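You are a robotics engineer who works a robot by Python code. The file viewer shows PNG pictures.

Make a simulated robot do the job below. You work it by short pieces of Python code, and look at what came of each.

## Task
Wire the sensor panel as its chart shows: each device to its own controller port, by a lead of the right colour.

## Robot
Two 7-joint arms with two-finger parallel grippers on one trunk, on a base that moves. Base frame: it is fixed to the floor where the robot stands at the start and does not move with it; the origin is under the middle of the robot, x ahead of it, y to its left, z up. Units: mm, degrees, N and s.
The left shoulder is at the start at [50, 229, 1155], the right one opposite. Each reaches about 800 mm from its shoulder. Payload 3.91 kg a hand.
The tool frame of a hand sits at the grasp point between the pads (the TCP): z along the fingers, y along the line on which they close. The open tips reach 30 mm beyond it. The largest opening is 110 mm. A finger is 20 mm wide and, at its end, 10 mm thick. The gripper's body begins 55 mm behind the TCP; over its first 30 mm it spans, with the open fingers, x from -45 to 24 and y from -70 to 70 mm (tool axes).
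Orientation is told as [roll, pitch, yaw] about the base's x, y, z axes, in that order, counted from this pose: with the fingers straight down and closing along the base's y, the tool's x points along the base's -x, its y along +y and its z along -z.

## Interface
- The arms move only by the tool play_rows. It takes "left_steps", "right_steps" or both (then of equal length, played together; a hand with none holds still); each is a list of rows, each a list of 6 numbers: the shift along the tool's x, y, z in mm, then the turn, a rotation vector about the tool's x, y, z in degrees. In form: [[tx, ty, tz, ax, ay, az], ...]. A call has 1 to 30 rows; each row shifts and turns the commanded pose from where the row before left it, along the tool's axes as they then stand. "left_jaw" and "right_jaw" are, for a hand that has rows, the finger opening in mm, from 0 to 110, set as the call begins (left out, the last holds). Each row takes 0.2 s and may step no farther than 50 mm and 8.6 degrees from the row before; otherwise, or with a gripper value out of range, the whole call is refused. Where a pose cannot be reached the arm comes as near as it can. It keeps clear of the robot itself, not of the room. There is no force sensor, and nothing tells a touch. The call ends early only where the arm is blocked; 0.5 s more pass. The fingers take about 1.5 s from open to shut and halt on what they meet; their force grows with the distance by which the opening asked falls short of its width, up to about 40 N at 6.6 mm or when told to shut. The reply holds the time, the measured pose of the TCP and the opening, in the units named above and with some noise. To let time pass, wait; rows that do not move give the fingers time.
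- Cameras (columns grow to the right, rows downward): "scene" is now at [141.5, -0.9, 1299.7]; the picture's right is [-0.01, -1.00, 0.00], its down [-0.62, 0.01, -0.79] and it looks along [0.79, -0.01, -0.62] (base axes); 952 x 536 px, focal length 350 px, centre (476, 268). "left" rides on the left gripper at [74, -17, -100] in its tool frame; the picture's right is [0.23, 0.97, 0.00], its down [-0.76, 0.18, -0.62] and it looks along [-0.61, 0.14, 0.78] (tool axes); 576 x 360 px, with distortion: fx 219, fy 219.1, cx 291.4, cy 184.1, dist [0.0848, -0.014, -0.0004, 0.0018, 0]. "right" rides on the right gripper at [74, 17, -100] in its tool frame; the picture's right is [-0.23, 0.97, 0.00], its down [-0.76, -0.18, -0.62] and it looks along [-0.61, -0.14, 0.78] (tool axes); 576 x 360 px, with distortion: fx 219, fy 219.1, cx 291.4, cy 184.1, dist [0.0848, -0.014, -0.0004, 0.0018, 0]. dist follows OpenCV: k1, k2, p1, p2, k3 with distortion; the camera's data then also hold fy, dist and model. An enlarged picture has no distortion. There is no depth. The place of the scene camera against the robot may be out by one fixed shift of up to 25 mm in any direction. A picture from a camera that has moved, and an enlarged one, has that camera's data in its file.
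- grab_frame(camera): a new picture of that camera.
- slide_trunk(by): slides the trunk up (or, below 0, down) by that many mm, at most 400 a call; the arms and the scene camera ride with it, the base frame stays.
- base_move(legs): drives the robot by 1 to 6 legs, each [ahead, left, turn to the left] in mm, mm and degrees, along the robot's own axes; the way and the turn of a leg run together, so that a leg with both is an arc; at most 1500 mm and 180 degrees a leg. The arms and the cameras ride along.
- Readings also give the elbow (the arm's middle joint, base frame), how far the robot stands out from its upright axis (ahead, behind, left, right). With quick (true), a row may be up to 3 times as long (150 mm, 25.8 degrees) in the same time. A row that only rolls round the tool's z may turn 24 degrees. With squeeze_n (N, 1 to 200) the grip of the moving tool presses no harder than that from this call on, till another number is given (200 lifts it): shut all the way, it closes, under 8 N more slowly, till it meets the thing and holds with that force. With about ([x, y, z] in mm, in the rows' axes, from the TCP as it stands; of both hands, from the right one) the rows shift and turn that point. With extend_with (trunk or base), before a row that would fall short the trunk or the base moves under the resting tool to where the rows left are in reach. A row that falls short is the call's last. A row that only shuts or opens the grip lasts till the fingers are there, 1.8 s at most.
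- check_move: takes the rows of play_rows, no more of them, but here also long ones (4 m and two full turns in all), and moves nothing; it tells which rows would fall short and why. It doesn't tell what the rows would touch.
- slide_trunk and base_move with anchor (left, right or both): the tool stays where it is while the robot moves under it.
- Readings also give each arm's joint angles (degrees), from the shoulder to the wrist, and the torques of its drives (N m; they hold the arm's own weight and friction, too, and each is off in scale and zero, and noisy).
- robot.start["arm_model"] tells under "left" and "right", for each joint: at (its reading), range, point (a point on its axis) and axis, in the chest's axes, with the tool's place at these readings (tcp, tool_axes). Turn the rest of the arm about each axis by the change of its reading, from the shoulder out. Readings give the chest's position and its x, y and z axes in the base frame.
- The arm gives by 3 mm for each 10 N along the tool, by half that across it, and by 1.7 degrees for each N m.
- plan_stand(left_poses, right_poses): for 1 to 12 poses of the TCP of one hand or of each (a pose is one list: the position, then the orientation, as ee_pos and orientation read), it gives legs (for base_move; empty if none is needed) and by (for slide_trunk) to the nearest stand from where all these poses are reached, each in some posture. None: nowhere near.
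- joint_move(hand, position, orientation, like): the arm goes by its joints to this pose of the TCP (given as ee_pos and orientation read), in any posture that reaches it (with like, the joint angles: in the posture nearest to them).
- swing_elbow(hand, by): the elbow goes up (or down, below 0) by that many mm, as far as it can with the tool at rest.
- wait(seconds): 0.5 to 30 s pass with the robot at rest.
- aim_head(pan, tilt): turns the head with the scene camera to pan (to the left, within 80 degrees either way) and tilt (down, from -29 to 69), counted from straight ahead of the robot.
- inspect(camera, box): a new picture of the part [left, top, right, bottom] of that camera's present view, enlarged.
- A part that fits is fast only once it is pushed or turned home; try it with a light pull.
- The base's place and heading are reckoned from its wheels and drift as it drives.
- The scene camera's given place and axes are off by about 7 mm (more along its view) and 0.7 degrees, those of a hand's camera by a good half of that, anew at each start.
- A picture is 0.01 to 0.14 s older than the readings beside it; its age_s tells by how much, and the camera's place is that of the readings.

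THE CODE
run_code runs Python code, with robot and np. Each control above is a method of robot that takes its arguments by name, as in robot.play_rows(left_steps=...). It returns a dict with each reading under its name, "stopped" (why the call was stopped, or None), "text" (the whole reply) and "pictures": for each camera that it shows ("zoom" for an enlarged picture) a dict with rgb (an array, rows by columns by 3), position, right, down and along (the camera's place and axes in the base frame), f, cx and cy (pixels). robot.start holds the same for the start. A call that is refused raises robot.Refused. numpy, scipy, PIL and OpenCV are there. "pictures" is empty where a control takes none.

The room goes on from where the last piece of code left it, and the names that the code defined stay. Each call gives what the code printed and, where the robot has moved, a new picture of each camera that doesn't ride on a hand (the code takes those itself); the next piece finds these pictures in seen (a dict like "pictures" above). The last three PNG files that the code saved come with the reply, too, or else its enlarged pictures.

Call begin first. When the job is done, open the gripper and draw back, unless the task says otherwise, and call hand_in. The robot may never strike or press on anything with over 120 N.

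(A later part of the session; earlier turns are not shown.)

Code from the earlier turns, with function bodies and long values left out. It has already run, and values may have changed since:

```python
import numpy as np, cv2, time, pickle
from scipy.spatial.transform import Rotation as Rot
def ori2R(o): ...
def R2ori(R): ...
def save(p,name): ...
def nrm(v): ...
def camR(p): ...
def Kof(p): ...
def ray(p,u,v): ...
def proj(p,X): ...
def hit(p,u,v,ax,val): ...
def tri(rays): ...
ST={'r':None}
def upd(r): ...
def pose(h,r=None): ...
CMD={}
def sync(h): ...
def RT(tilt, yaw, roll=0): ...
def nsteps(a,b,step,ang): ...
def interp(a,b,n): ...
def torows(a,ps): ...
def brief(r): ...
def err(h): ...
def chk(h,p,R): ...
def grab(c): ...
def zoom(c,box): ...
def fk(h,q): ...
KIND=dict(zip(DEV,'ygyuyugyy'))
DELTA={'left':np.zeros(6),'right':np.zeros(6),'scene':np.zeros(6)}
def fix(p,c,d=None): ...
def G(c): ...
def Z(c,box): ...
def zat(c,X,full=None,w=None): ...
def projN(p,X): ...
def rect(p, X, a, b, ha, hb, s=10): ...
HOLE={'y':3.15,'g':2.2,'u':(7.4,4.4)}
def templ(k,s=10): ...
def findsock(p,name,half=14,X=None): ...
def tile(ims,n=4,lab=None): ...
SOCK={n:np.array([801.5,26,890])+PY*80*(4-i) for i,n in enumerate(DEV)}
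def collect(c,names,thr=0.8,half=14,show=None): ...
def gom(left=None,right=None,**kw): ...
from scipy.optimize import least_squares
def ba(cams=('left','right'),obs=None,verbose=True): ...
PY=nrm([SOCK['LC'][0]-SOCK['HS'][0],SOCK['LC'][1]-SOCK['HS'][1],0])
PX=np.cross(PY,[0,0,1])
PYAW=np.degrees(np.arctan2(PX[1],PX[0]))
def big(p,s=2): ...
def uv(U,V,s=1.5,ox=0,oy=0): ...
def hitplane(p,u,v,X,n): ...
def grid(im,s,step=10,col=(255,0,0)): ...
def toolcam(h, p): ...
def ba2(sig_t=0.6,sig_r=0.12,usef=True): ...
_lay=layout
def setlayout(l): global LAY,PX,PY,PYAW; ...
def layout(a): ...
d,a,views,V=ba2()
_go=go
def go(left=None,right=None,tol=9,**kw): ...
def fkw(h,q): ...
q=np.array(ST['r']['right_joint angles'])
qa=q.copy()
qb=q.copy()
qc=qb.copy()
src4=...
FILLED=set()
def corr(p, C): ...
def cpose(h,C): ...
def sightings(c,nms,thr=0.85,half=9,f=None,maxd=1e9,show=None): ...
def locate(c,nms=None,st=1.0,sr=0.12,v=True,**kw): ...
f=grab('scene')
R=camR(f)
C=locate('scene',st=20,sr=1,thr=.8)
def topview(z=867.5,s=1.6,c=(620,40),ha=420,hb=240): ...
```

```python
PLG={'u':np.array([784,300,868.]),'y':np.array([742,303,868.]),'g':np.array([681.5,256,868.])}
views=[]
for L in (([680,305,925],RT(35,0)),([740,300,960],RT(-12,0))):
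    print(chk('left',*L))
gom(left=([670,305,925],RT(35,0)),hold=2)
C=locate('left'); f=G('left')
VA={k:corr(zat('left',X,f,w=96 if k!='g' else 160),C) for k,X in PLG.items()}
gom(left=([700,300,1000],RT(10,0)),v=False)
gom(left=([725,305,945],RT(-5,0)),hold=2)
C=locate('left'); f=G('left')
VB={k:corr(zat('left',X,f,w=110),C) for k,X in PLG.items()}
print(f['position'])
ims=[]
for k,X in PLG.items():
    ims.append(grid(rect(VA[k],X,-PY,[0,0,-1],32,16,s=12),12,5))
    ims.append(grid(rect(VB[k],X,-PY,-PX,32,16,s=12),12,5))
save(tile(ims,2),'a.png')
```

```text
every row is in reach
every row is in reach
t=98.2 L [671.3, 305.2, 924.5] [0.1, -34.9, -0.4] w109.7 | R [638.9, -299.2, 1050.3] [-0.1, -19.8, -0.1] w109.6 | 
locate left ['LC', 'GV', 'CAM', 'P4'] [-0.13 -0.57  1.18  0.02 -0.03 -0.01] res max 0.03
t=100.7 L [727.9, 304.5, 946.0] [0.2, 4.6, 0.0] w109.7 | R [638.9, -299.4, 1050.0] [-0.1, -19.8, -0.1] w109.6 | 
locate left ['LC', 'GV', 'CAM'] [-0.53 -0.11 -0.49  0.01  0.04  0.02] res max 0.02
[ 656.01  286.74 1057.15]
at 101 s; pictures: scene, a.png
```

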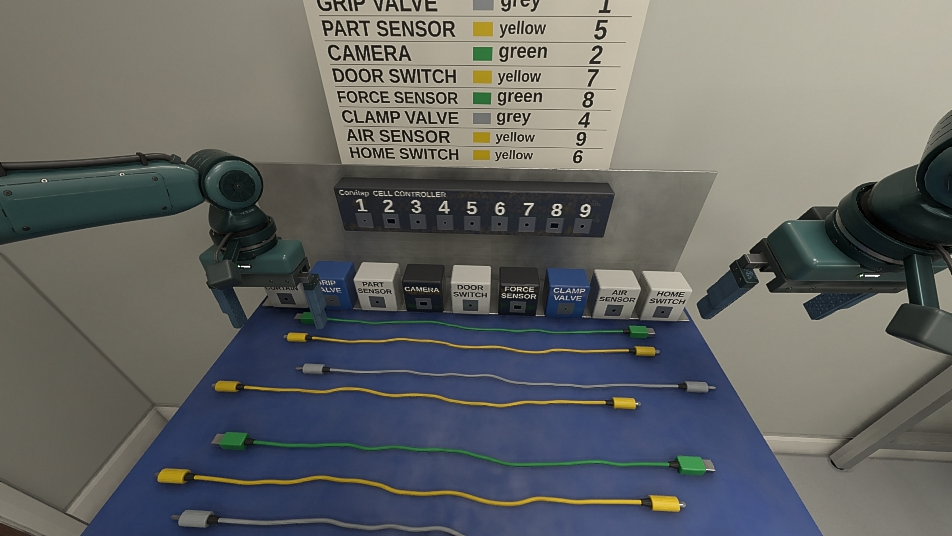

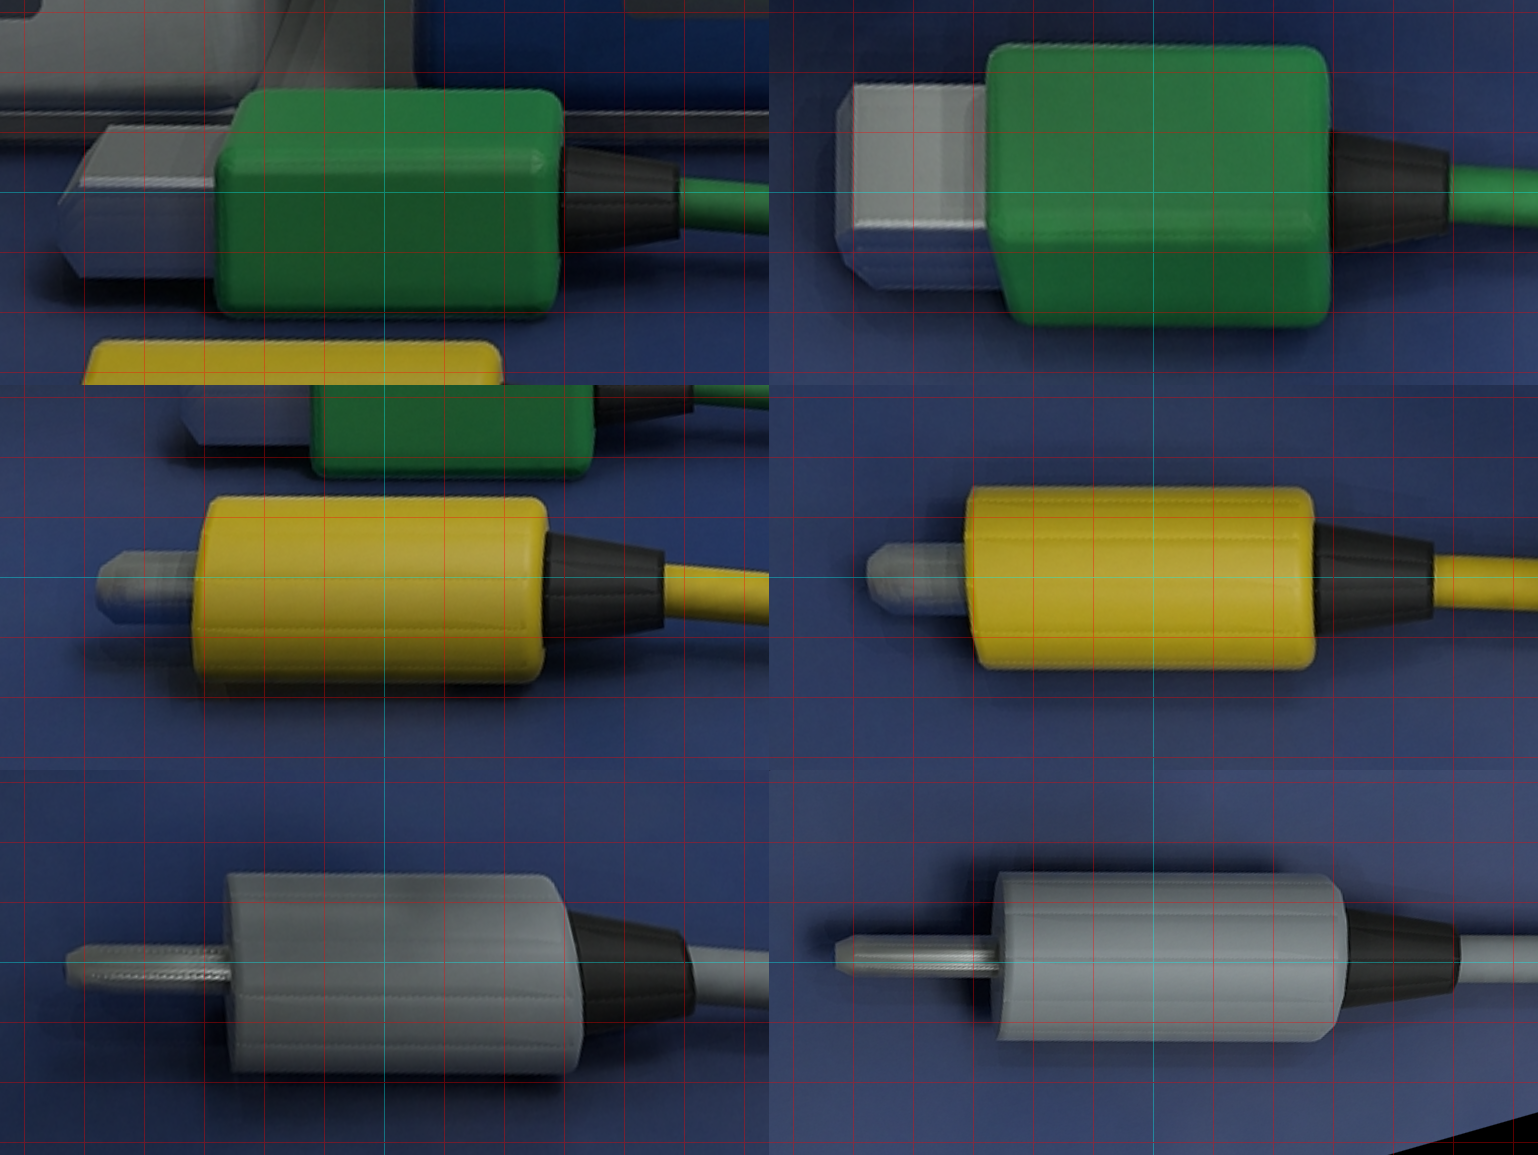

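```python
src5 = r'''
ZT=859.7
PIN={'y':9.,'g':14.,'u':13.}
UW,UH=16.,13.4
def ring(x,r,n=48):
    a=np.arange(n)*2*np.pi/n; return np.stack([np.full(n,x),r*np.cos(a),r*np.sin(a)],1)
def rring(x,w,h,r):
    o=[]
    for k,(sy,sz) in enumerate(((1,1),(-1,1),(-1,-1),(1,-1))):
        for a in np.linspace(0,np.pi/2,5)+k*np.pi/2: o.append([x,sy*(w/2-r)+r*np.cos(a),sz*(h/2-r)+r*np.sin(a)])
    return np.array(o)
def model(k):
    boot=np.vstack([ring(-28,4.3,24),ring(-38,2.9,24)])
    if k=='u':
        body=np.vstack([rring(0,UW-2.6,UH-2.6,.3),rring(-.4,UW-.9,UH-.9,1.1),rring(-1.5,UW,UH,1.5),rring(-26.5,UW,UH,1.5),rring(-27.6,UW-.9,UH-.9,1.1),rring(-28,UW-2.6,UH-2.6,.3)])
        pin=np.vstack([rring(0,12,7.7,.4),rring(11.3,12,7.7,.4),rring(13,8.8,4.5,.4)])
    else:
        body=np.vstack([ring(0,6.7),ring(-.3,7),ring(-26.3,7),ring(-27.5,6.5),ring(-28,5.3)])
        r=2.75 if k=='y' else 1.75; L=PIN[k]; c=1.7 if k=='y' else 1.2
        pin=np.vstack([ring(0,r,24),ring(L-1.8,r,24),ring(L,r-c*.75,24)])
    return dict(body=body,pin=pin,boot=boot)
MOD={k:model(k) for k in 'ygu'}
def PR(yaw,pitch=0,roll=0):
    return Rot.from_euler('ZYX',[yaw,-pitch,roll],degrees=True).as_matrix()
def PRang(R):
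    a=Rot.from_matrix(R).as_euler('ZYX',degrees=True); return np.array([a[0],-a[1],a[2]])
def silh(p,F,R,pts,step=4):
    uv=projN(p,F+pts@R.T); idx=cv2.convexHull(uv.astype(np.float32),returnPoints=False)[:,0]
    c=uv[idx].mean(0); Q=[];N=[];carry=0
    for i,j in zip(idx,np.roll(idx,-1)):
        d=uv[j]-uv[i]; l=np.linalg.norm(d)
        if l<1e-6: continue
        n=np.array([d[1],-d[0]])/l
        if n@(uv[i]-c)<0: n=-n
        t=carry
        while t<l: Q.append(pts[i]+(pts[j]-pts[i])*t/l); N.append(n); t+=step
        carry=t-l
    return np.array(Q),np.array(N)
def plugness(c,k):
    r,g,b=c[...,0],c[...,1],c[...,2]; s=r+g+b+12
    if k=='y': v=((r+g)/2-b)/s; return np.clip((v-.08)/.14,0,1)
    if k=='u': v=(g-np.maximum(r,b))/s; return np.clip((v-.03)/.08,0,1)
    v=(np.maximum(b,g)-r)/s; return np.clip((.115-v)/.05,0,1)*np.clip((s-110)/40,0,1)
def raybox(o,X,lo,hi):
    d=X-o; d=np.where(abs(d)<1e-9,1e-9,d); t1=(lo-o)/d; t2=(hi-o)/d
    a=np.minimum(t1,t2).max(1); b=np.maximum(t1,t2).min(1)
    return (a<b)&(a<1.0)&(b>0)
def occluded(p,X,hands,m=0.8):
    bad=np.zeros(len(X),bool)
    for (hp,hR,w) in hands:
        o=hR.T@(p['position']-hp); Y=(X-hp)@hR
        for s in (-1,1):
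            for th,z0,z1 in ((10.5,0,30),(14.5,-60,1)):
                ys=sorted([s*(w/2+.9),s*(w/2+th+m)])
                bad|=raybox(o,Y,np.array([-10-m,ys[0],z0]),np.array([10+m,ys[1],z1+m]))
    return bad
def edges(p,k,F,R,rad,hands):
    Q,N=silh(p,F,R,MOD[k]['body']); X=F+Q@R.T; uv=projN(p,X)
    scale=p['f']/np.mean((X-p['position'])@camR(p)[:,2]); n=int(max(4,rad*scale))+4
    t=np.arange(-n,n+.1,.5); img=cv2.GaussianBlur(p['rgb'].astype(np.float32),(0,0),.8)
    T=np.stack([-N[:,1],N[:,0]],1); prof=0
    for dt in (-1.5,0,1.5):
        g=(uv[:,None]+N[:,None]*t[None,:,None]+T[:,None]*dt).astype(np.float32)
        prof=prof+cv2.remap(img,g[...,0],g[...,1],cv2.INTER_LINEAR)/3
    pl=plugness(prof,k); gr=np.zeros(pl.shape); gr[:,1:-1]=np.linalg.norm(prof[:,2:]-prof[:,:-2],axis=2)
    sc=np.zeros(pl.shape); sc[:,6:-6]=gr[:,6:-6]*(np.clip(pl[:,:-12]-pl[:,12:],0,1) if k!='g' else pl[:,:-12]*(1.3-pl[:,12:]))
    sc*=np.exp(-.5*(t/n)**2)[None]
    j=sc.argmax(1); ok=sc.max(1)>(2.0 if k!='g' else 1.2); off=np.zeros(len(j))
    for i,jj in enumerate(j):
        a=max(jj-3,0); b=jj+4; w=gr[i,a:b]**3+1e-9; off[i]=(w*t[a:b]).sum()/w.sum()
    H,W=p['rgb'].shape[:2]; ok&=(uv[:,0]>4)&(uv[:,0]<W-4)&(uv[:,1]>4)&(uv[:,1]<H-4)
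    ok&=~occluded(p,X,hands)
    ok&=~((Q[:,0]<-27.3)&(np.linalg.norm(projN(p,F+np.array([-30.,0,0])@R.T)-uv,axis=1)<5.5*scale))
    return Q[ok],N[ok],(uv+N*off[:,None])[ok],scale
def fitplug(pics,k,F0,R0_,sig,hands=(),rads=(3,2,1,.6),v=True):
    # sig: prior sigmas, plug frame: x,y,z,roll,pitch,yaw (about the body's middle)
    x=np.zeros(6); M0=F0+R0_@[-14,0,0]; sig=np.array(sig,float)
    def P(x):
        R=R0_@Rot.from_rotvec(x[3:],degrees=True).as_matrix(); return M0+R0_@x[:3]+R@[14,0,0],R
    for rad in rads:
        E=[edges(p,k,*P(x),rad,hands) for p in pics]
        def res(x):
            F,R=P(x)
            return np.concatenate([np.sum((projN(p,F+Q@R.T)-U)*N,1)/sc/.25 for p,(Q,N,U,sc) in zip(pics,E) if len(Q)]+[np.zeros(0)])
        fs=max(.5,rad*1.2)
        def rr(x):
            r=res(x); r=np.sign(r)*fs*np.sqrt(np.log1p((r/fs)**2)); return np.concatenate([r,x/sig])
        x=least_squares(rr,x).x
    F,R=P(x); r=res(x)*.25
    if v: print('fit',k,'F',F,'ypr',PRang(R),'n',[len(e[0]) for e in E],'med %.2f'%(np.median(abs(r)) if len(r) else -1),'dx',x)
    return F,R,E
def overlay(p,k,F,R,E=None,socks=(),crop=None,s=1.0,extra=()):
    im=cv2.resize(p['rgb'],None,fx=s,fy=s,interpolation=cv2.INTER_CUBIC); o=im.copy()
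    def px(uv): return np.round(((uv+.5)*s-.5)*16).astype(np.int32)
    for part,col in (('body',(255,0,255)),('pin',(0,255,255)),('boot',(255,255,255))):
        uv=projN(p,F+MOD[k][part]@R.T); cv2.polylines(o,[cv2.convexHull(px(uv))],True,col,1,cv2.LINE_AA,4)
    if E is not None:
        for u in px(E[2]): cv2.circle(o,(int(u[0]),int(u[1])),16,(255,0,0),-1,cv2.LINE_AA,4)
    for n in socks:
        q=rring(0,13,8.8,.1) if KIND[n]=='u' else ring(0,HOLE[KIND[n]])
        cv2.polylines(o,[px(projN(p,SOCK[n]+q@PR(PYAW).T))],True,(0,255,0),1,cv2.LINE_AA,4)
    for X in extra:
        u=px(projN(p,np.array([X])))[0]//16; cv2.drawMarker(o,(int(u[0]),int(u[1])),(255,128,0),cv2.MARKER_CROSS,14,1)
    im=cv2.addWeighted(im,.35,o,.65,0)
    if p.get('cam')!='scene': im=np.ascontiguousarray(im[::-1,::-1])
    return im
'''
open('h5.py','w').write(src5); exec(src5)
ims=[]
for k,X in PLG.items():
    F,R,E=fitplug([VA[k],VB[k]],k,X+PY*14+[0,0,-1.3],PR(PYAW+90),[5,5,3,1,3,5])
    ims+=[overlay(VA[k],k,F,R,E[0]),overlay(VB[k],k,F,R,E[1])]
save(tile(ims,2),'a.png')
```

```text
fit u F [785.16 313.16 867.58] ypr [87.68  0.15  3.65] n [99, 104] med 0.09 dx [-0.8  -0.62  0.85  3.65 -0.15  0.09]
fit y F [742.99 317.62 866.93] ypr [87.44  0.07 -0.27] n [110, 101] med 0.03 dx [ 0.65 -0.34  0.21 -0.27 -0.07 -0.16]
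fit g F [682.71 268.16 866.74] ypr [87.15 -0.74 -0.17] n [101, 139] med 0.09 dx [-1.8  -0.59  0.22 -0.17  0.74 -0.44]
at 101 s; pictures: a.png
```

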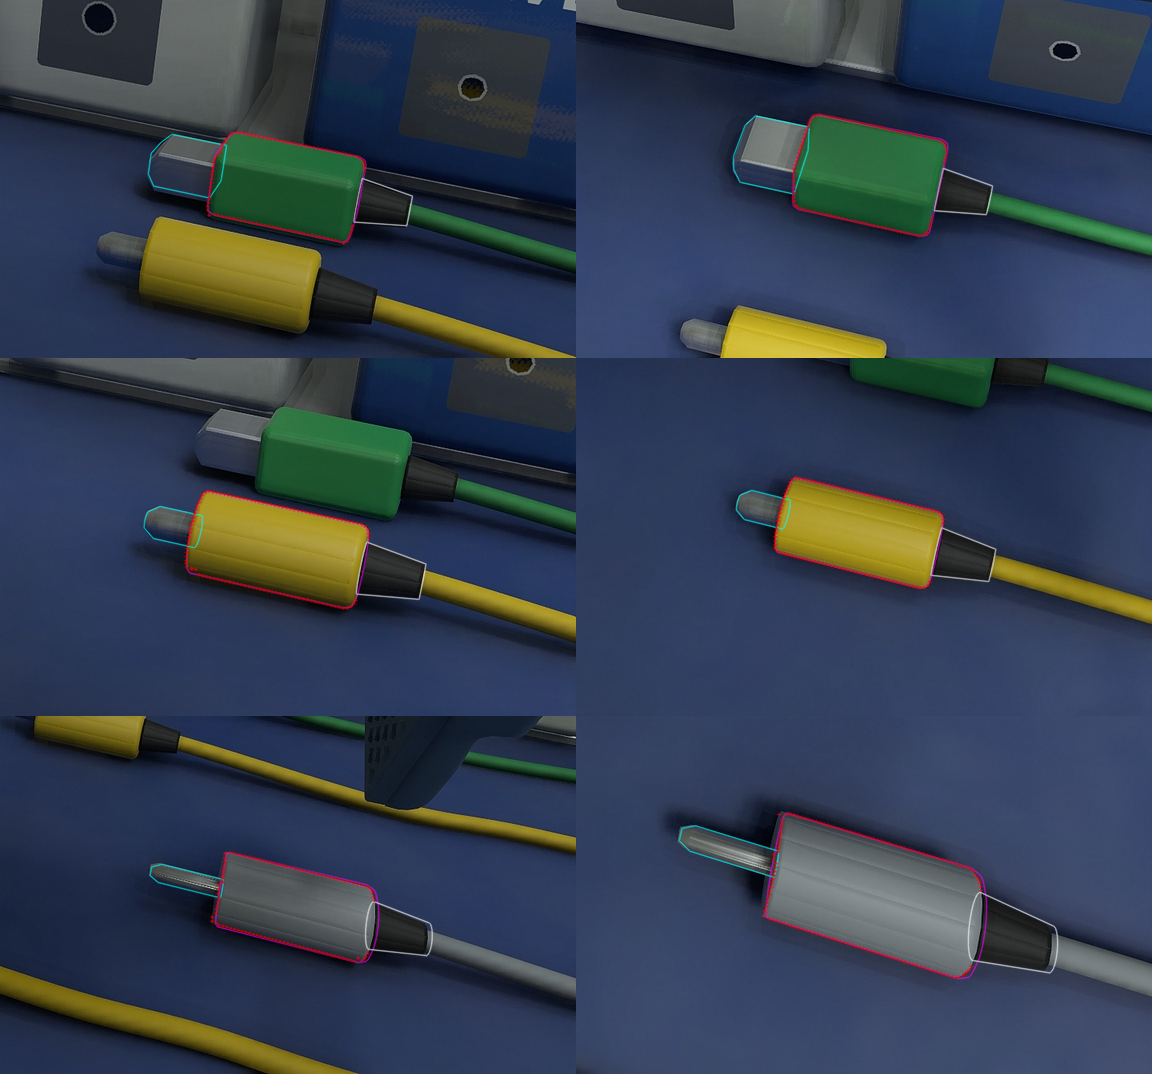

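```python
ZT=859.9
for uw in (16,16.5,17,18):
  for uh in (12,12.7,13.4,14):
    UW,UH=uw,uh; MOD['u']=model('u')
    F,R,E=fitplug([VA['u'],VB['u']],'u',np.array([785,313,866.5]),PR(87.6),[5,5,3,.02,.02,5],v=False,rads=(2,1,.6))
    r=np.concatenate([np.sum((projN(p,F+Q@R.T)-U)*N,1)/sc for p,(Q,N,U,sc) in zip([VA['u'],VB['u']],E)])
    print(uw,uh,F,F[2]-uh/2,'%.3f'%np.mean(abs(r)),len(r))
F,R,E=fitplug([VA['g'],VB['g']],'g',np.array([682.7,269,866.9]),PR(87.6),[5,5,.1,1,.1,5],rads=(1,.6))
save(tile([overlay(VA['g'],'g',F,R,E[0],s=2)[200:500,250:950],overlay(VB['g'],'g',F,R,E[1],s=2)[150:560,150:1050]],1),'a.png')
```

```text
16 12 [784.64 313.17 867.97] 861.9679618149495 0.232 200
16 12.7 [785.17 313.17 867.58] 861.2251173558976 0.081 202
16 13.4 [785.49 313.19 867.11] 860.4056424558713 0.172 205
16 14 [785.86 313.22 866.66] 859.6629978330544 0.183 206
16.5 12 [785.23 313.22 867.48] 861.4778614281536 0.146 201
16.5 12.7 [785.23 313.16 867.52] 861.1655266872799 0.116 203
16.5 13.4 [785.84 313.21 866.88] 860.1770481063671 0.255 204
16.5 14 [786.37 313.23 866.44] 859.4408211318179 0.229 206
17 12 [785.18 313.21 867.53] 861.5338735426884 0.130 202
17 12.7 [785.66 313.2  867.24] 860.893236683415 0.212 204
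17 13.4 [786.28 313.23 866.62] 859.920147577916 0.334 206
17 14 [786.77 313.26 866.22] 859.2242972046222 0.323 208
18 12 [785.92 313.22 867.29] 861.2858721370453 0.242 204
18 12.7 [786.5  313.25 866.73] 860.3816565661034 0.372 204
18 13.4 [787.11 313.26 866.2 ] 859.4993156162308 0.118 172
18 14 [787.6  313.29 865.72] 858.718384969891 0.221 172
fit g F [682.69 268.16 866.87] ypr [87.28 -0.01 -0.2 ] n [100, 139] med 0.12 dx [-0.84  0.06 -0.03 -0.2   0.01 -0.32]
at 101 s; pictures: a.png
```

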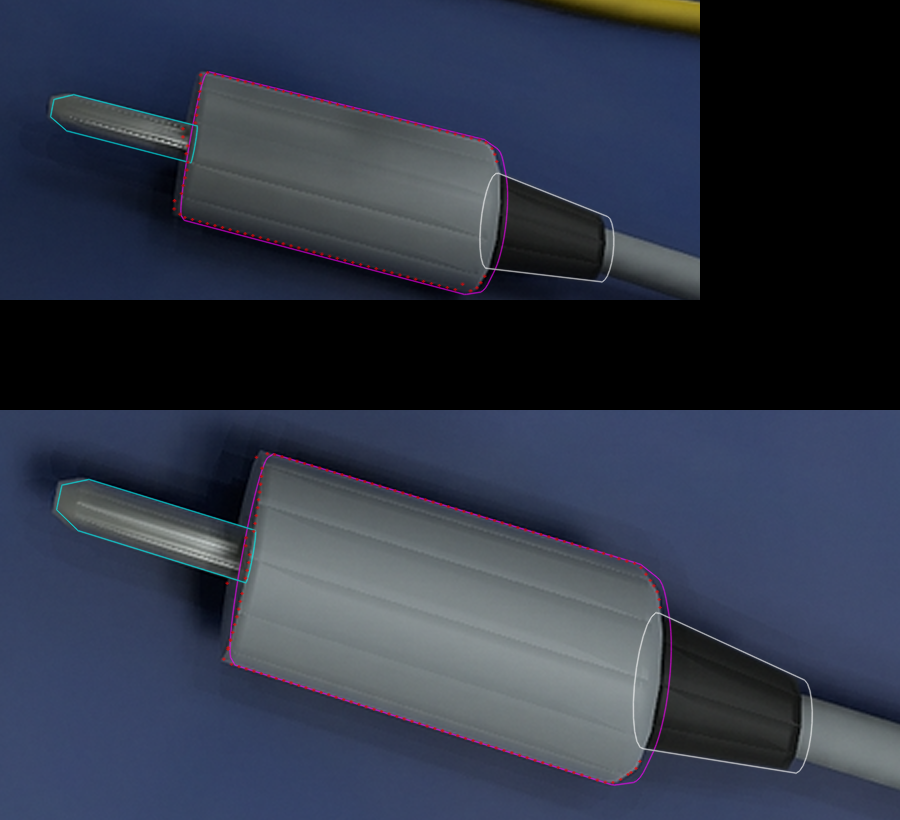

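```python
def umodel(w,h,r):
    m=model('u'); b=[]
    for a in np.linspace(0,np.pi/2,4):
        i=r*(1-np.cos(a)); x=r*(1-np.sin(a))
        b+=[rring(-x,w-2*i,h-2*i,max(r-i,.05)),rring(-28+x,w-2*i,h-2*i,max(r-i,.05))]
    m['body']=np.vstack(b); return m
out=[]
for uw in (15,15.5,16,16.5,17):
  for uh in (12,13,13.5,14,15):
   for ur in (1.2,1.6,2,2.5):
    MOD['u']=umodel(uw,uh,ur)
    F,R,E=fitplug([VA['u'],VB['u']],'u',np.array([785,313,867]),PR(87.6),[5,5,3,.02,.02,5],v=False,rads=(1.5,.8))
    r=np.concatenate([np.sum((projN(p,F+Q@R.T)-U)*N,1)/sc for p,(Q,N,U,sc) in zip([VA['u'],VB['u']],E)])
    out.append((np.mean(abs(r)),uw,uh,ur,F,F[2]-uh/2,len(r)))
for o in sorted(out,key=lambda o:o[0])[:10]: print(o)
```

```text
(np.float64(0.061728369295670354), 17, 13, 2.5, array([785.2 , 313.26, 867.59]), np.float64(861.0873538961133), 198)
(np.float64(0.06538040167961603), 16.5, 13, 2, array([785.22, 313.23, 867.56]), np.float64(861.0595092674089), 200)
(np.float64(0.09753436349035859), 16, 13, 1.6, array([785.23, 313.19, 867.54]), np.float64(861.042562685693), 203)
(np.float64(0.09820223624883552), 16, 13, 2, array([785.07, 313.24, 867.6 ]), np.float64(861.0982067252323), 199)
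(np.float64(0.1072481009177251), 16.5, 12, 1.2, array([785.2 , 313.17, 867.56]), np.float64(861.5553427818606), 203)
(np.float64(0.11700889467452129), 16.5, 13.5, 2.5, array([785.2 , 313.26, 867.58]), np.float64(860.8272993725923), 199)
(np.float64(0.11710417763772842), 17, 12, 1.6, array([785.19, 313.23, 867.55]), np.float64(861.550957048843), 201)
(np.float64(0.12434026022378904), 16, 13.5, 2, array([785.31, 313.24, 867.42]), np.float64(860.6708642295268), 201)
(np.float64(0.12904059727177816), 15.5, 13, 1.6, array([785.17, 313.22, 867.55]), np.float64(861.0515874094356), 201)
(np.float64(0.13640754696929777), 15.5, 13, 1.2, array([785.22, 313.15, 867.52]), np.float64(861.0228531816782), 204)
at 101 s; pictures: none, as the robot has not moved
```

```python
MOD['u']=umodel(16.6,13,2.1)
src6 = r'''
ZP={'y':866.9,'g':866.9,'u':867.6}
def fine(left=None,right=None,tol=0.4,n=8,v=True,maxoff=5,gain=0.8,atol=0.3):
    T={h:t for h,t in (('left',left),('right',right)) if t is not None}
    start={h:CMD[h][0].copy()+(T[h][0]-pose(h)[0]) for h in T}
    for i in range(n+1):
        a={}
        for h,(p,R) in T.items():
            pm,Rm=pose(h); e=p-pm; ea=Rot.from_matrix(R@Rm.T).as_rotvec(degrees=True)
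            if np.linalg.norm(e)>tol or np.linalg.norm(ea)>atol:
                g=1.0 if i==0 and np.linalg.norm(e)>3 else gain
                q=CMD[h][0]+g*e; q=start[h]+np.clip(q-start[h],-maxoff,maxoff)
                a[h]=(q,Rot.from_rotvec(ea*(gain if np.linalg.norm(ea)>0.2 else 0),degrees=True).as_matrix()@CMD[h][1])
        if not a or i==n: break
        go(v=False,step=10,tol=15,hold=1,**a)
    if v: print('fine',i,{h:np.round(pose(h)[0]-T[h][0],2).tolist() for h in T})
def grasppose(F,yaw,th,lean=0,s=16,c=0.3,w=22):
    R=RT(th,yaw,lean); Gp=F-PR(yaw)@[s,0,0]
    pts=np.array([[x,y,z] for x,z in ((9,30),(10,29),(-9,30)) for y in (-w/2-7,w/2+7)])
    low=(pts@R.T)[:,2].min()
    zg=(ZT+c-Gp[2]-low)/(-R[2,2])
    return Gp-R@[0,0,zg],R
def hand(h,C=None):
    p,R=cpose(h,C); return (p,R,ST['r'][h+'_width'])
def seeplug(c,k,F,yaw,C=None,sz=1.0,rads=(5,3,2,1,.6),w=None,sxy=5):
    F=np.array([F[0],F[1],ZP[k]]); R=PR(yaw)
    z=corr(zat(c,F+R@[-12,0,0],w=w),C)
    F,R,E=fitplug([z],k,F,R,[sxy,sxy,sz,.1,.1,8],hands=[hand('left',C if c=='left' else None),hand('right',C if c=='right' else None)],rads=rads)
    im=overlay(z,k,F,R,E[0])
    if c=='scene': im=cv2.resize(im,(576,324),interpolation=cv2.INTER_AREA)
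    return F,PRang(R)[0],im
def up(T,dz): return (T[0]+[0,0,dz],T[1])
'''
open('h6.py','w').write(src6); exec(src6)
Fr,yr,im1=seeplug('scene','u',[759,-264],-92.4,sz=.1)
print('gap right',PX@(SOCK['DS']-Fr))
Fl=np.array([785.2,313.2,867.6]); yl=87.6
TL=grasppose(Fl,yl,0,-8,s=40,w=16); TR=grasppose(Fr,yr,0,8,s=40,w=16)
print(TL[0],TR[0])
gom(left=([700,290,980],RT(10,45)),right=([690,-230,980],RT(10,-45)),lj=16,rj=16)
L=(TL[0]+[-25,0,85],TL[1]); Rr=(TR[0]+[-25,0,85],TR[1]); print(chk('left',*L),chk('right',*Rr))
gom(left=L,right=Rr,hold=1)
CL=locate('left');CR=locate('right')
_,_,im2=seeplug('left','u',Fl,yl,CL,sz=.2); _,_,im3=seeplug('right','u',Fr,yr,CR,sz=.2)
save(tile([im1,im2,im3,G('left')['rgb'][::-1,::-1],G('right')['rgb'][::-1,::-1]],3),'a.png')
```

```text
fit u F [ 757.38 -261.84  867.61] ypr [-92.63   0.01   0.01] n [76] med 0.05 dx [-2.09 -1.65  0.    0.01 -0.01 -0.23]
gap right 27.89882426691013
[780.1  273.38 892.  ] [ 755.79 -221.73  892.  ]
t=102.6 L [699.3, 292.2, 978.3] [0.2, -10.1, 45.1] w15.9 | R [690.6, -230.0, 978.1] [-0.3, -9.8, -45.3] w15.9 | 
every row is in reach every row is in reach
t=104.7 L [755.3, 273.9, 974.1] [-7.9, 0.4, 87.6] w15.9 | R [730.1, -223.0, 979.5] [8.6, 0.1, -92.4] w15.9 | 
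no sockets seen by left
locate right ['AS', 'HS'] [ 0.17 -1.52  0.29 -0.07 -0.01  0.03] res max 0.02
fit u F [787.27 313.15 867.55] ypr [87.26  0.   -0.03] n [75] med 0.07 dx [ 0.04 -1.98 -0.06 -0.03 -0.   -0.34]
fit u F [ 757.49 -261.94  867.51] ypr [-92.86   0.     0.04] n [86] med 0.09 dx [ 0.09  0.17 -0.09  0.04 -0.   -0.23]
at 105 s; pictures: scene, a.png
```

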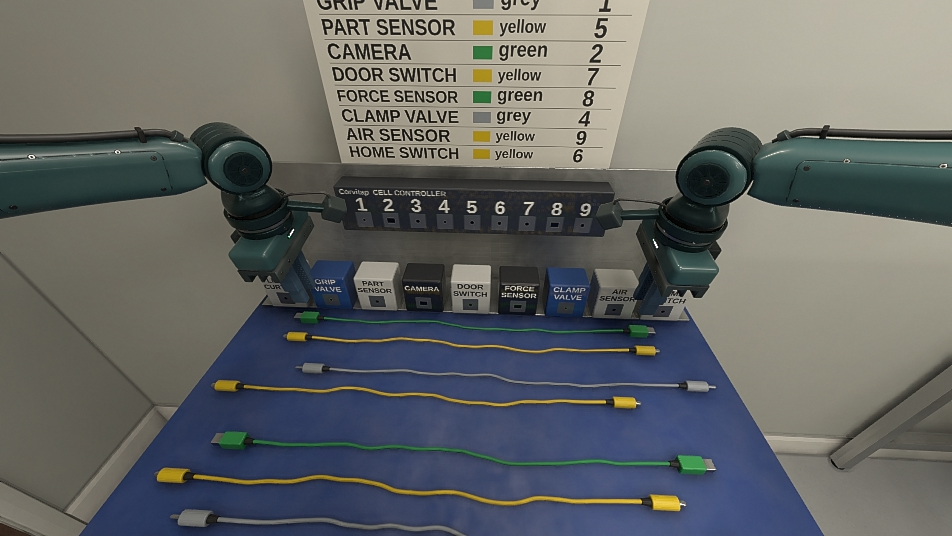

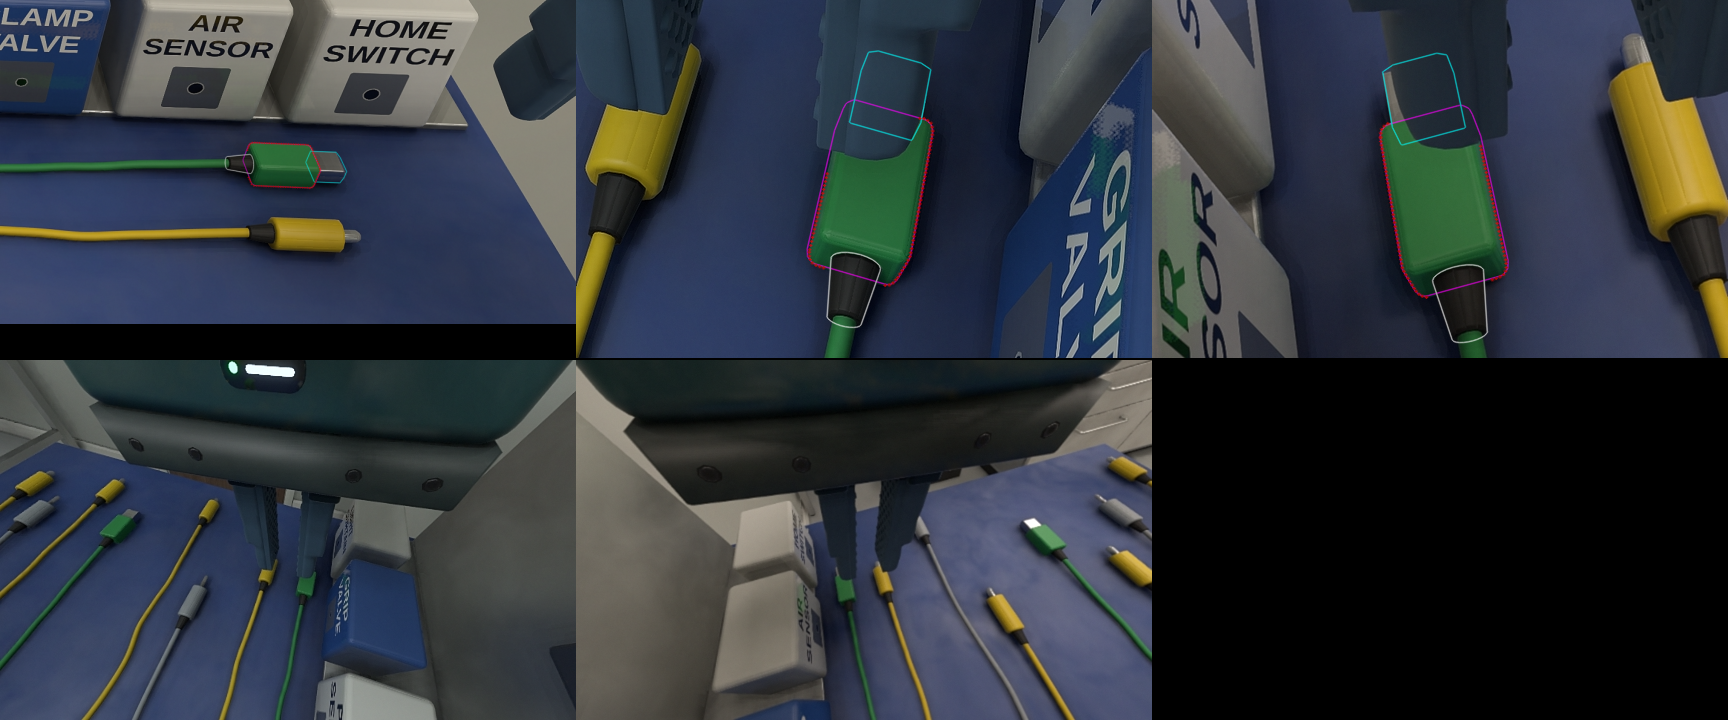

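```python
Fl=np.array([786.5,313.2,867.6]); TL=grasppose(Fl,yl,0,-8,s=40,w=16)
ax=-TL[1][:,2]
gom(left=(TL[0]+ax*30,TL[1]),step=15,hold=1); fine(left=(TL[0]+ax*30,TL[1]))
Fl,yl_,im2=seeplug('left','u',Fl,yl,sz=.5)
TL=grasppose(Fl,yl,0,-8,s=40,w=16,c=1)
go(left=(CMD['left'][0]+TL[0]+ax*8-pose('left')[0],None),step=8,hold=1); fine(left=(TL[0]+ax*8,TL[1]))
Fl,yl_,im3=seeplug('left','u',Fl,yl,sz=.5)
save(tile([im2,im3,G('left')['rgb'][::-1,::-1]],3),'a.png')
```

```text
t=106.0 L [778.2, 274.8, 923.4] [-7.8, -0.1, 87.5] w15.9 | R [729.9, -222.7, 979.2] [8.5, 0.0, -92.4] w15.9 | 
fine 8 {'left': [1.17, 1.75, -0.8]}
fit u F [787.48 312.48 867.95] ypr [87.21  0.01  0.  ] n [69] med 0.02 dx [-0.68 -0.91  0.35  0.   -0.01 -0.39]
t=111.1 L [781.7, 272.4, 901.6] [-7.9, 0.4, 88.1] w15.9 | R [730.0, -222.8, 979.3] [8.5, 0.1, -92.4] w15.9 | 
fine 3 {'left': [0.08, 0.29, -0.22]}
fit u F [787.89 312.3  867.99] ypr [87.27  0.01 -0.  ] n [71] med 0.02 dx [-0.17 -0.34  0.39 -0.   -0.01 -0.33]
at 113 s; pictures: scene, a.png
```

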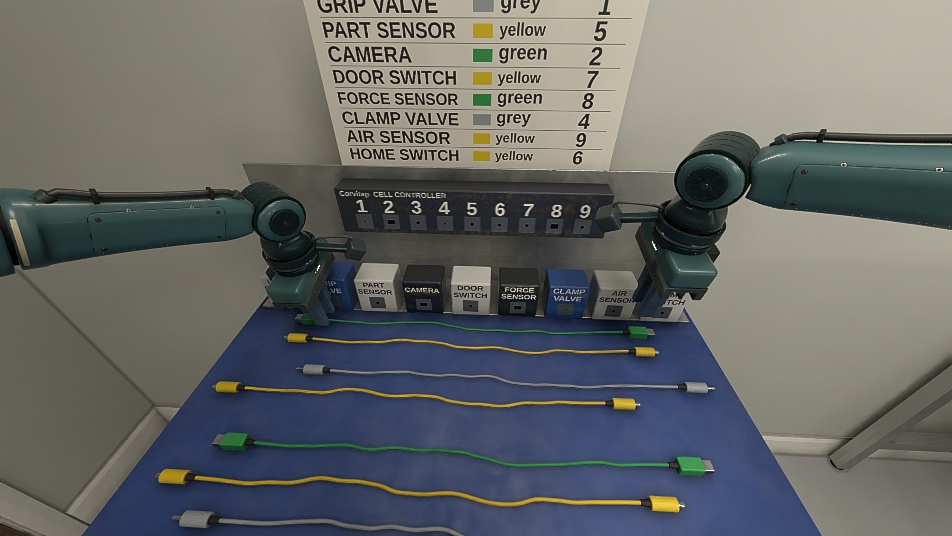

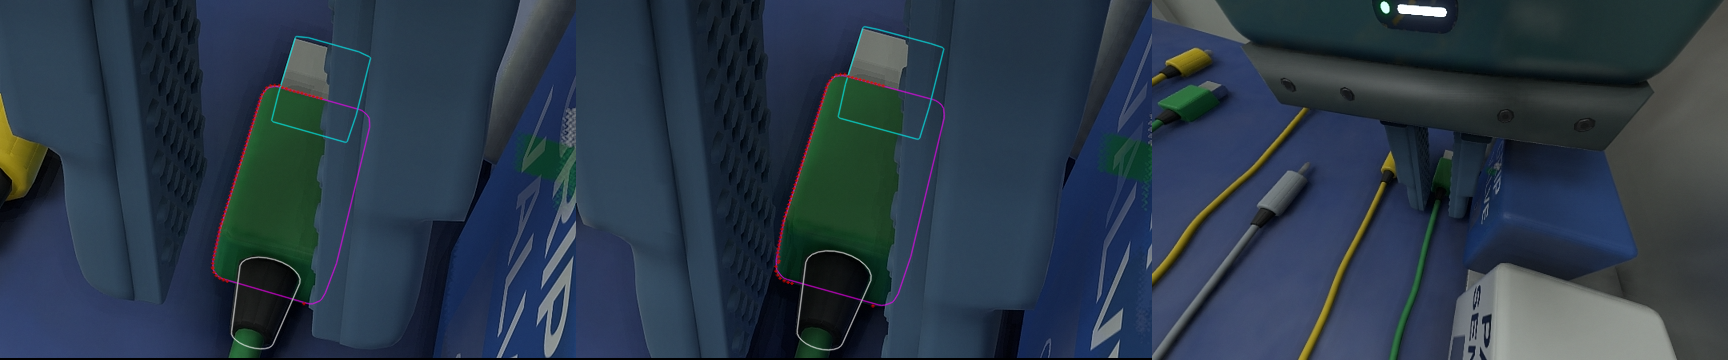

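```python
def rel(h,d,**kw): return go(**{h:(CMD[h][0]+np.array(d,float),None)},**kw)
def jaw(h,w,**kw):
    r=upd(robot.play_rows(**{h+'_steps':[[0]*6],h+'_jaw':w},**kw)); return r
TL=grasppose(Fl,yl,0,-8,s=40.5,w=16,c=1.3)
rel('left',TL[0]-pose('left')[0],step=4,hold=1); print(TL[0])
r=jaw('left',0,squeeze_n=12); print(brief(r))
rel('left',-PX*7+[0,0,1],step=2,hold=1)
ims=[zat('left',Fl)['rgb'][::-1,::-1]]
r=jaw('left',16); print(brief(r))
rel('left',ax*25,step=8,hold=1)
Fl,yl,im=seeplug('left','u',Fl-PX*7,yl,sz=.5); ims.append(im)
save(tile(ims,3),'a.png')
```

```text
t=113.7 L [783.4, 271.7, 892.8] [-7.9, -0.1, 87.5] w15.9 | R [729.9, -222.8, 979.2] [8.5, 0.0, -92.4] w15.9 | 
[782.68 271.98 893.  ]
t=114.6 L [783.4, 271.7, 892.8] [-7.9, -0.1, 87.5] w6.7 | R [729.9, -222.8, 979.1] [8.5, 0.0, -92.4] w15.9 | 
t=115.7 L [775.1, 270.8, 893.9] [-7.9, -0.1, 87.5] w6.7 | R [729.9, -222.8, 979.1] [8.5, 0.0, -92.4] w15.9 | 
t=116.3 L [775.2, 270.9, 893.9] [-7.9, -0.1, 87.5] w15.6 | R [729.9, -222.8, 979.1] [8.5, 0.0, -92.4] w15.9 | 
t=117.5 L [771.7, 272.9, 919.6] [-7.9, -0.1, 87.6] w15.6 | R [729.9, -222.8, 979.1] [8.5, 0.0, -92.4] w15.9 | 
fit u F [780.78 313.   867.92] ypr [89.13  0.01  0.  ] n [66] med 0.01 dx [ 0.41 -0.24  0.32  0.01 -0.01  1.53]
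at 118 s; pictures: scene, a.png
```

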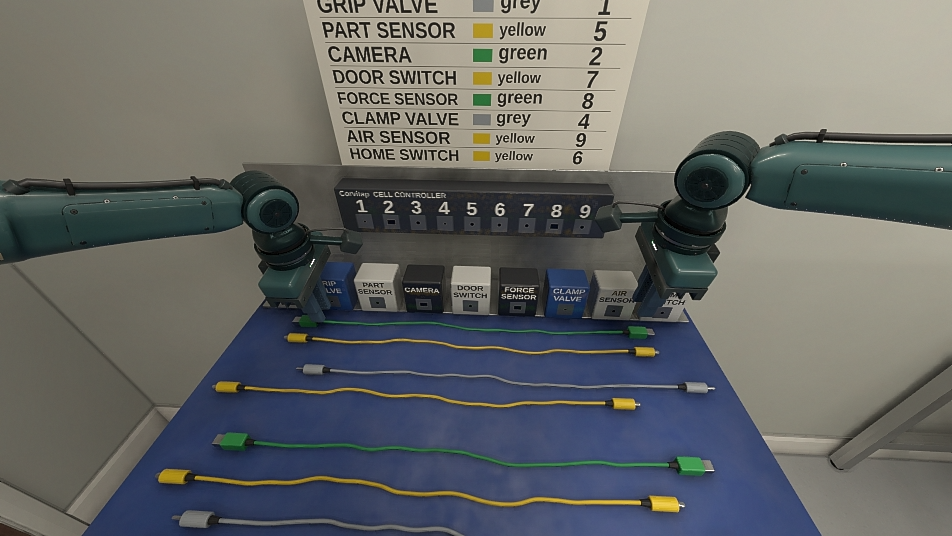

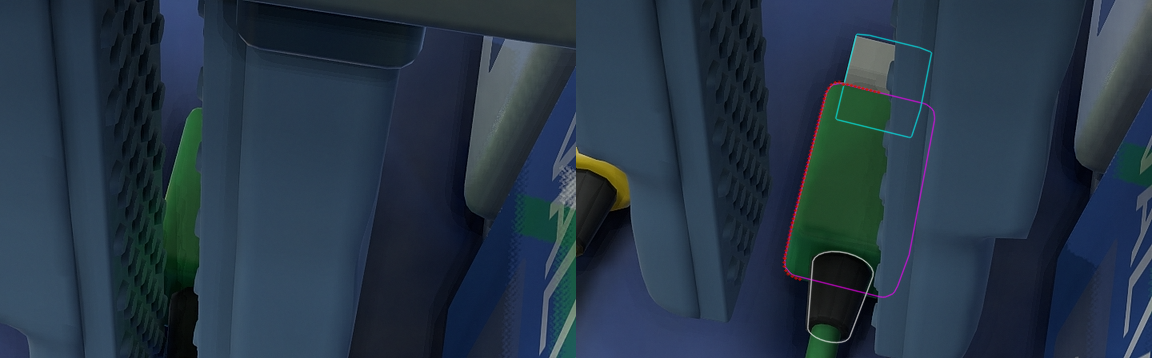

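```python
sync('right'); p0=pose('right')[0]; c0=CMD['right'][0].copy()
for d in ([0,0,0],[0,0,.5],[0,0,.5],[0,0,.5],[0,0,-.5],[0,0,-.5],[0,.5,0],[0,.5,0],[0,.5,0],[0,-.5,0],[0,-.5,0],[0,-.5,0],[-3,0,0],[3,0,0],[-3,0,0]):
    rel('right',d,v=False); s='cmd %s t%.1f meas %s'%(CMD['right'][0]-c0,ST['r']['time_s'],pose('right')[0]-p0)
    for k in range(2):
        upd(robot.wait(seconds=.5)); s+=' %s'%(pose('right')[0]-p0)
    print(s,ST['r']['chest position'])
save(G('right'),'a.png')
```

```text
cmd [0. 0. 0.] t117.8 meas [0. 0. 0.] [0. 0. 0.] [0. 0. 0.] [224.5, 24.6, 1152.0]
cmd [0.  0.  0.5] t119.4 meas [-1.   0.3  0.7] [-0.9  0.2  0.8] [-1.   0.2  0.7] [224.5, 24.6, 1152.0]
cmd [0. 0. 1.] t120.7 meas [-1.   0.2  0.7] [-1.   0.2  0.7] [-1.   0.2  0.7] [224.5, 24.6, 1152.0]
cmd [0.  0.  1.5] t122.0 meas [-1.   0.2  0.7] [-1.   0.2  0.7] [-1.   0.2  0.7] [224.5, 24.6, 1152.0]
cmd [0. 0. 1.] t123.3 meas [-1.   0.2  0.7] [-1.   0.2  0.7] [-1.   0.2  0.7] [224.5, 24.6, 1152.0]
cmd [0.  0.  0.5] t124.6 meas [-1.   0.2  0.7] [-1.   0.2  0.7] [-1.   0.2  0.7] [224.5, 24.6, 1152.0]
cmd [0.  0.5 0.5] t126.0 meas [0.2 2.1 1. ] [0.2 2.1 0.9] [0.1 2.  0.9] [224.5, 24.6, 1152.0]
cmd [0.  1.  0.5] t127.6 meas [0.2 2.6 1. ] [0.1 2.7 0.9] [0.1 2.7 0.9] [224.5, 24.6, 1152.0]
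cmd [0.  1.5 0.5] t129.1 meas [1.3 3.7 0.5] [1.3 3.8 0.4] [1.3 3.7 0.4] [224.5, 24.6, 1152.0]
cmd [0.  1.  0.5] t130.6 meas [ 1.3  1.1 -1.8] [ 1.3  1.1 -1.8] [ 1.3  1.1 -1.8] [224.5, 24.6, 1152.0]
cmd [0.  0.5 0.5] t132.1 meas [1.2 1.2 0.7] [1.3 1.1 0.8] [1.2 1.1 0.7] [224.5, 24.6, 1152.0]
cmd [0.  0.  0.5] t133.7 meas [0.5 0.4 0. ] [0.5 0.5 0.1] [0.5 0.6 0. ] [224.5, 24.6, 1152.0]
cmd [-3.   0.   0.5] t135.1 meas [-2.8  2.3  1.3] [-2.6  2.1  1.4] [-2.5  2.1  1.3] [224.5, 24.6, 1152.0]
cmd [0.  0.  0.5] t136.7 meas [-0.9  0.9  0.9] [-1.   1.   0.9] [-1.   0.9  0.9] [224.5, 24.6, 1152.0]
cmd [-3.   0.   0.5] t138.2 meas [-3.3  1.1 -0.4] [-3.3  1.1 -0.1] [-3.3  1.1 -0.1] [224.5, 24.6, 1152.0]
at 139 s; pictures: scene, a.png
```

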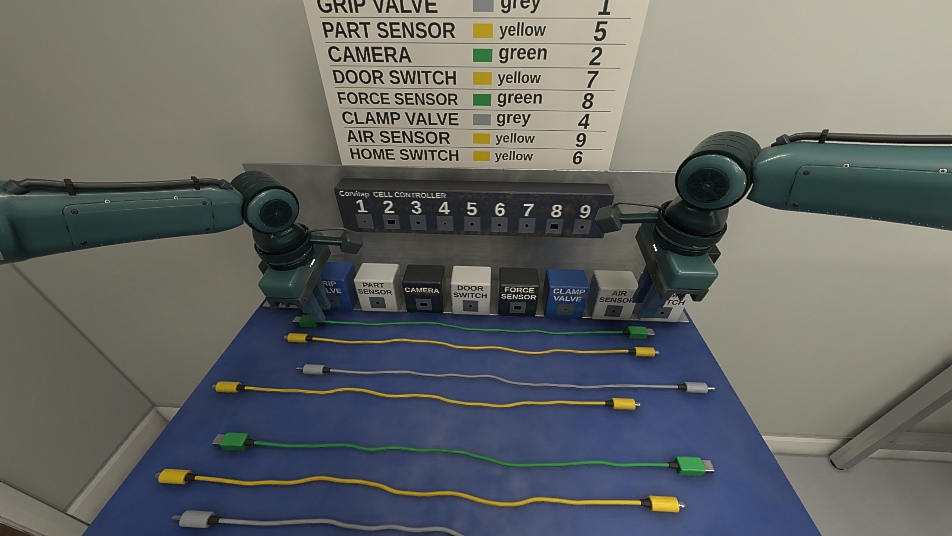

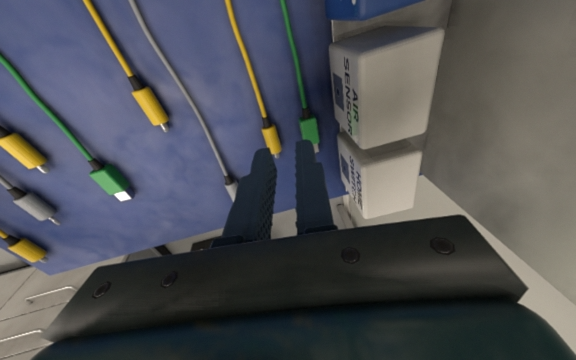

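```python
def settle(T,tol=0.8,n=10,gain=0.5,v=True,W=None):
    # T: hand -> (p,R) in the frame of the readings
    for i in range(n+1):
        a={}
        for h,(p,R) in T.items():
            pm,Rm=pose(h); e=p-pm; ea=Rot.from_matrix(R@Rm.T).as_rotvec(degrees=True)
            if np.linalg.norm(e*(1 if W is None else W))>tol or np.linalg.norm(ea)>0.7:
                g=1.0 if np.linalg.norm(e)>4 else gain
                a[h]=(CMD[h][0]+g*e,Rot.from_rotvec(ea*(0.8 if np.linalg.norm(ea)>0.5 else 0),degrees=True).as_matrix()@CMD[h][1])
        if not a or i==n: break
        go(v=False,step=10,tol=15,**a)
    if v: print('settle',i,{h:np.round(pose(h)[0]-T[h][0],2).tolist() for h in T})
Fr=np.array([757.3,-260.4,867.6]); yr=-92.7
TL=grasppose(Fl,yl,10,-2); TR=grasppose(Fr,yr,10,2)
gom(left=(TL[0]+[-3,0,30],TL[1]),right=(TR[0]+[-6,0,30],TR[1]),step=12,lj=23,rj=23,hold=1,squeeze_n=200)
Fl,yl,im1=seeplug('left','u',Fl,yl,sz=.7);Fr,yr,im2=seeplug('right','u',Fr,yr,sz=.7)
TL=grasppose(Fl,yl,10,-2); TR=grasppose(Fr,yr,10,2)
settle({'left':(TL[0]+[-.5,0,16],TL[1]),'right':(TR[0]+[-1,0,16],TR[1])})
Fl,yl,im3=seeplug('left','u',Fl,yl,sz=.7);Fr,yr,im4=seeplug('right','u',Fr,yr,sz=.7)
save(tile([im1,im2,G('left')['rgb'][::-1,::-1],im3,im4,G('right')['rgb'][::-1,::-1]],3),'a.png')
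```

```text
t=140.9 L [775.6, 292.3, 921.4] [-2.5, -10.0, 89.8] w22.2 | R [753.1, -240.1, 922.8] [1.9, -10.0, -92.9] w23.0 | 
fit u F [780.54 314.07 867.37] ypr [89.3   0.01  0.03] n [115] med 0.04 dx [ 1.07  0.21 -0.23  0.03 -0.01  0.17]
fit u F [ 757.51 -262.68  866.07] ypr [-92.52   0.01  -0.06] n [125] med 0.08 dx [ 2.27  0.28 -1.53 -0.06 -0.01  0.18]
settle 10 {'left': [0.16, -0.15, -0.32], 'right': [-0.02, -0.7, -0.32]}
fit u F [780.35 313.12 866.68] ypr [90.35  0.01  0.03] n [126] med 0.11 dx [-0.94 -0.08 -0.92  0.03 -0.01  1.05]
fit u F [ 759.22 -260.08  867.7 ] ypr [-92.63   0.01  -0.02] n [112] med 0.03 dx [-2.67  1.61  0.1  -0.02 -0.01 -0.1 ]
at 147 s; pictures: scene, a.png
```

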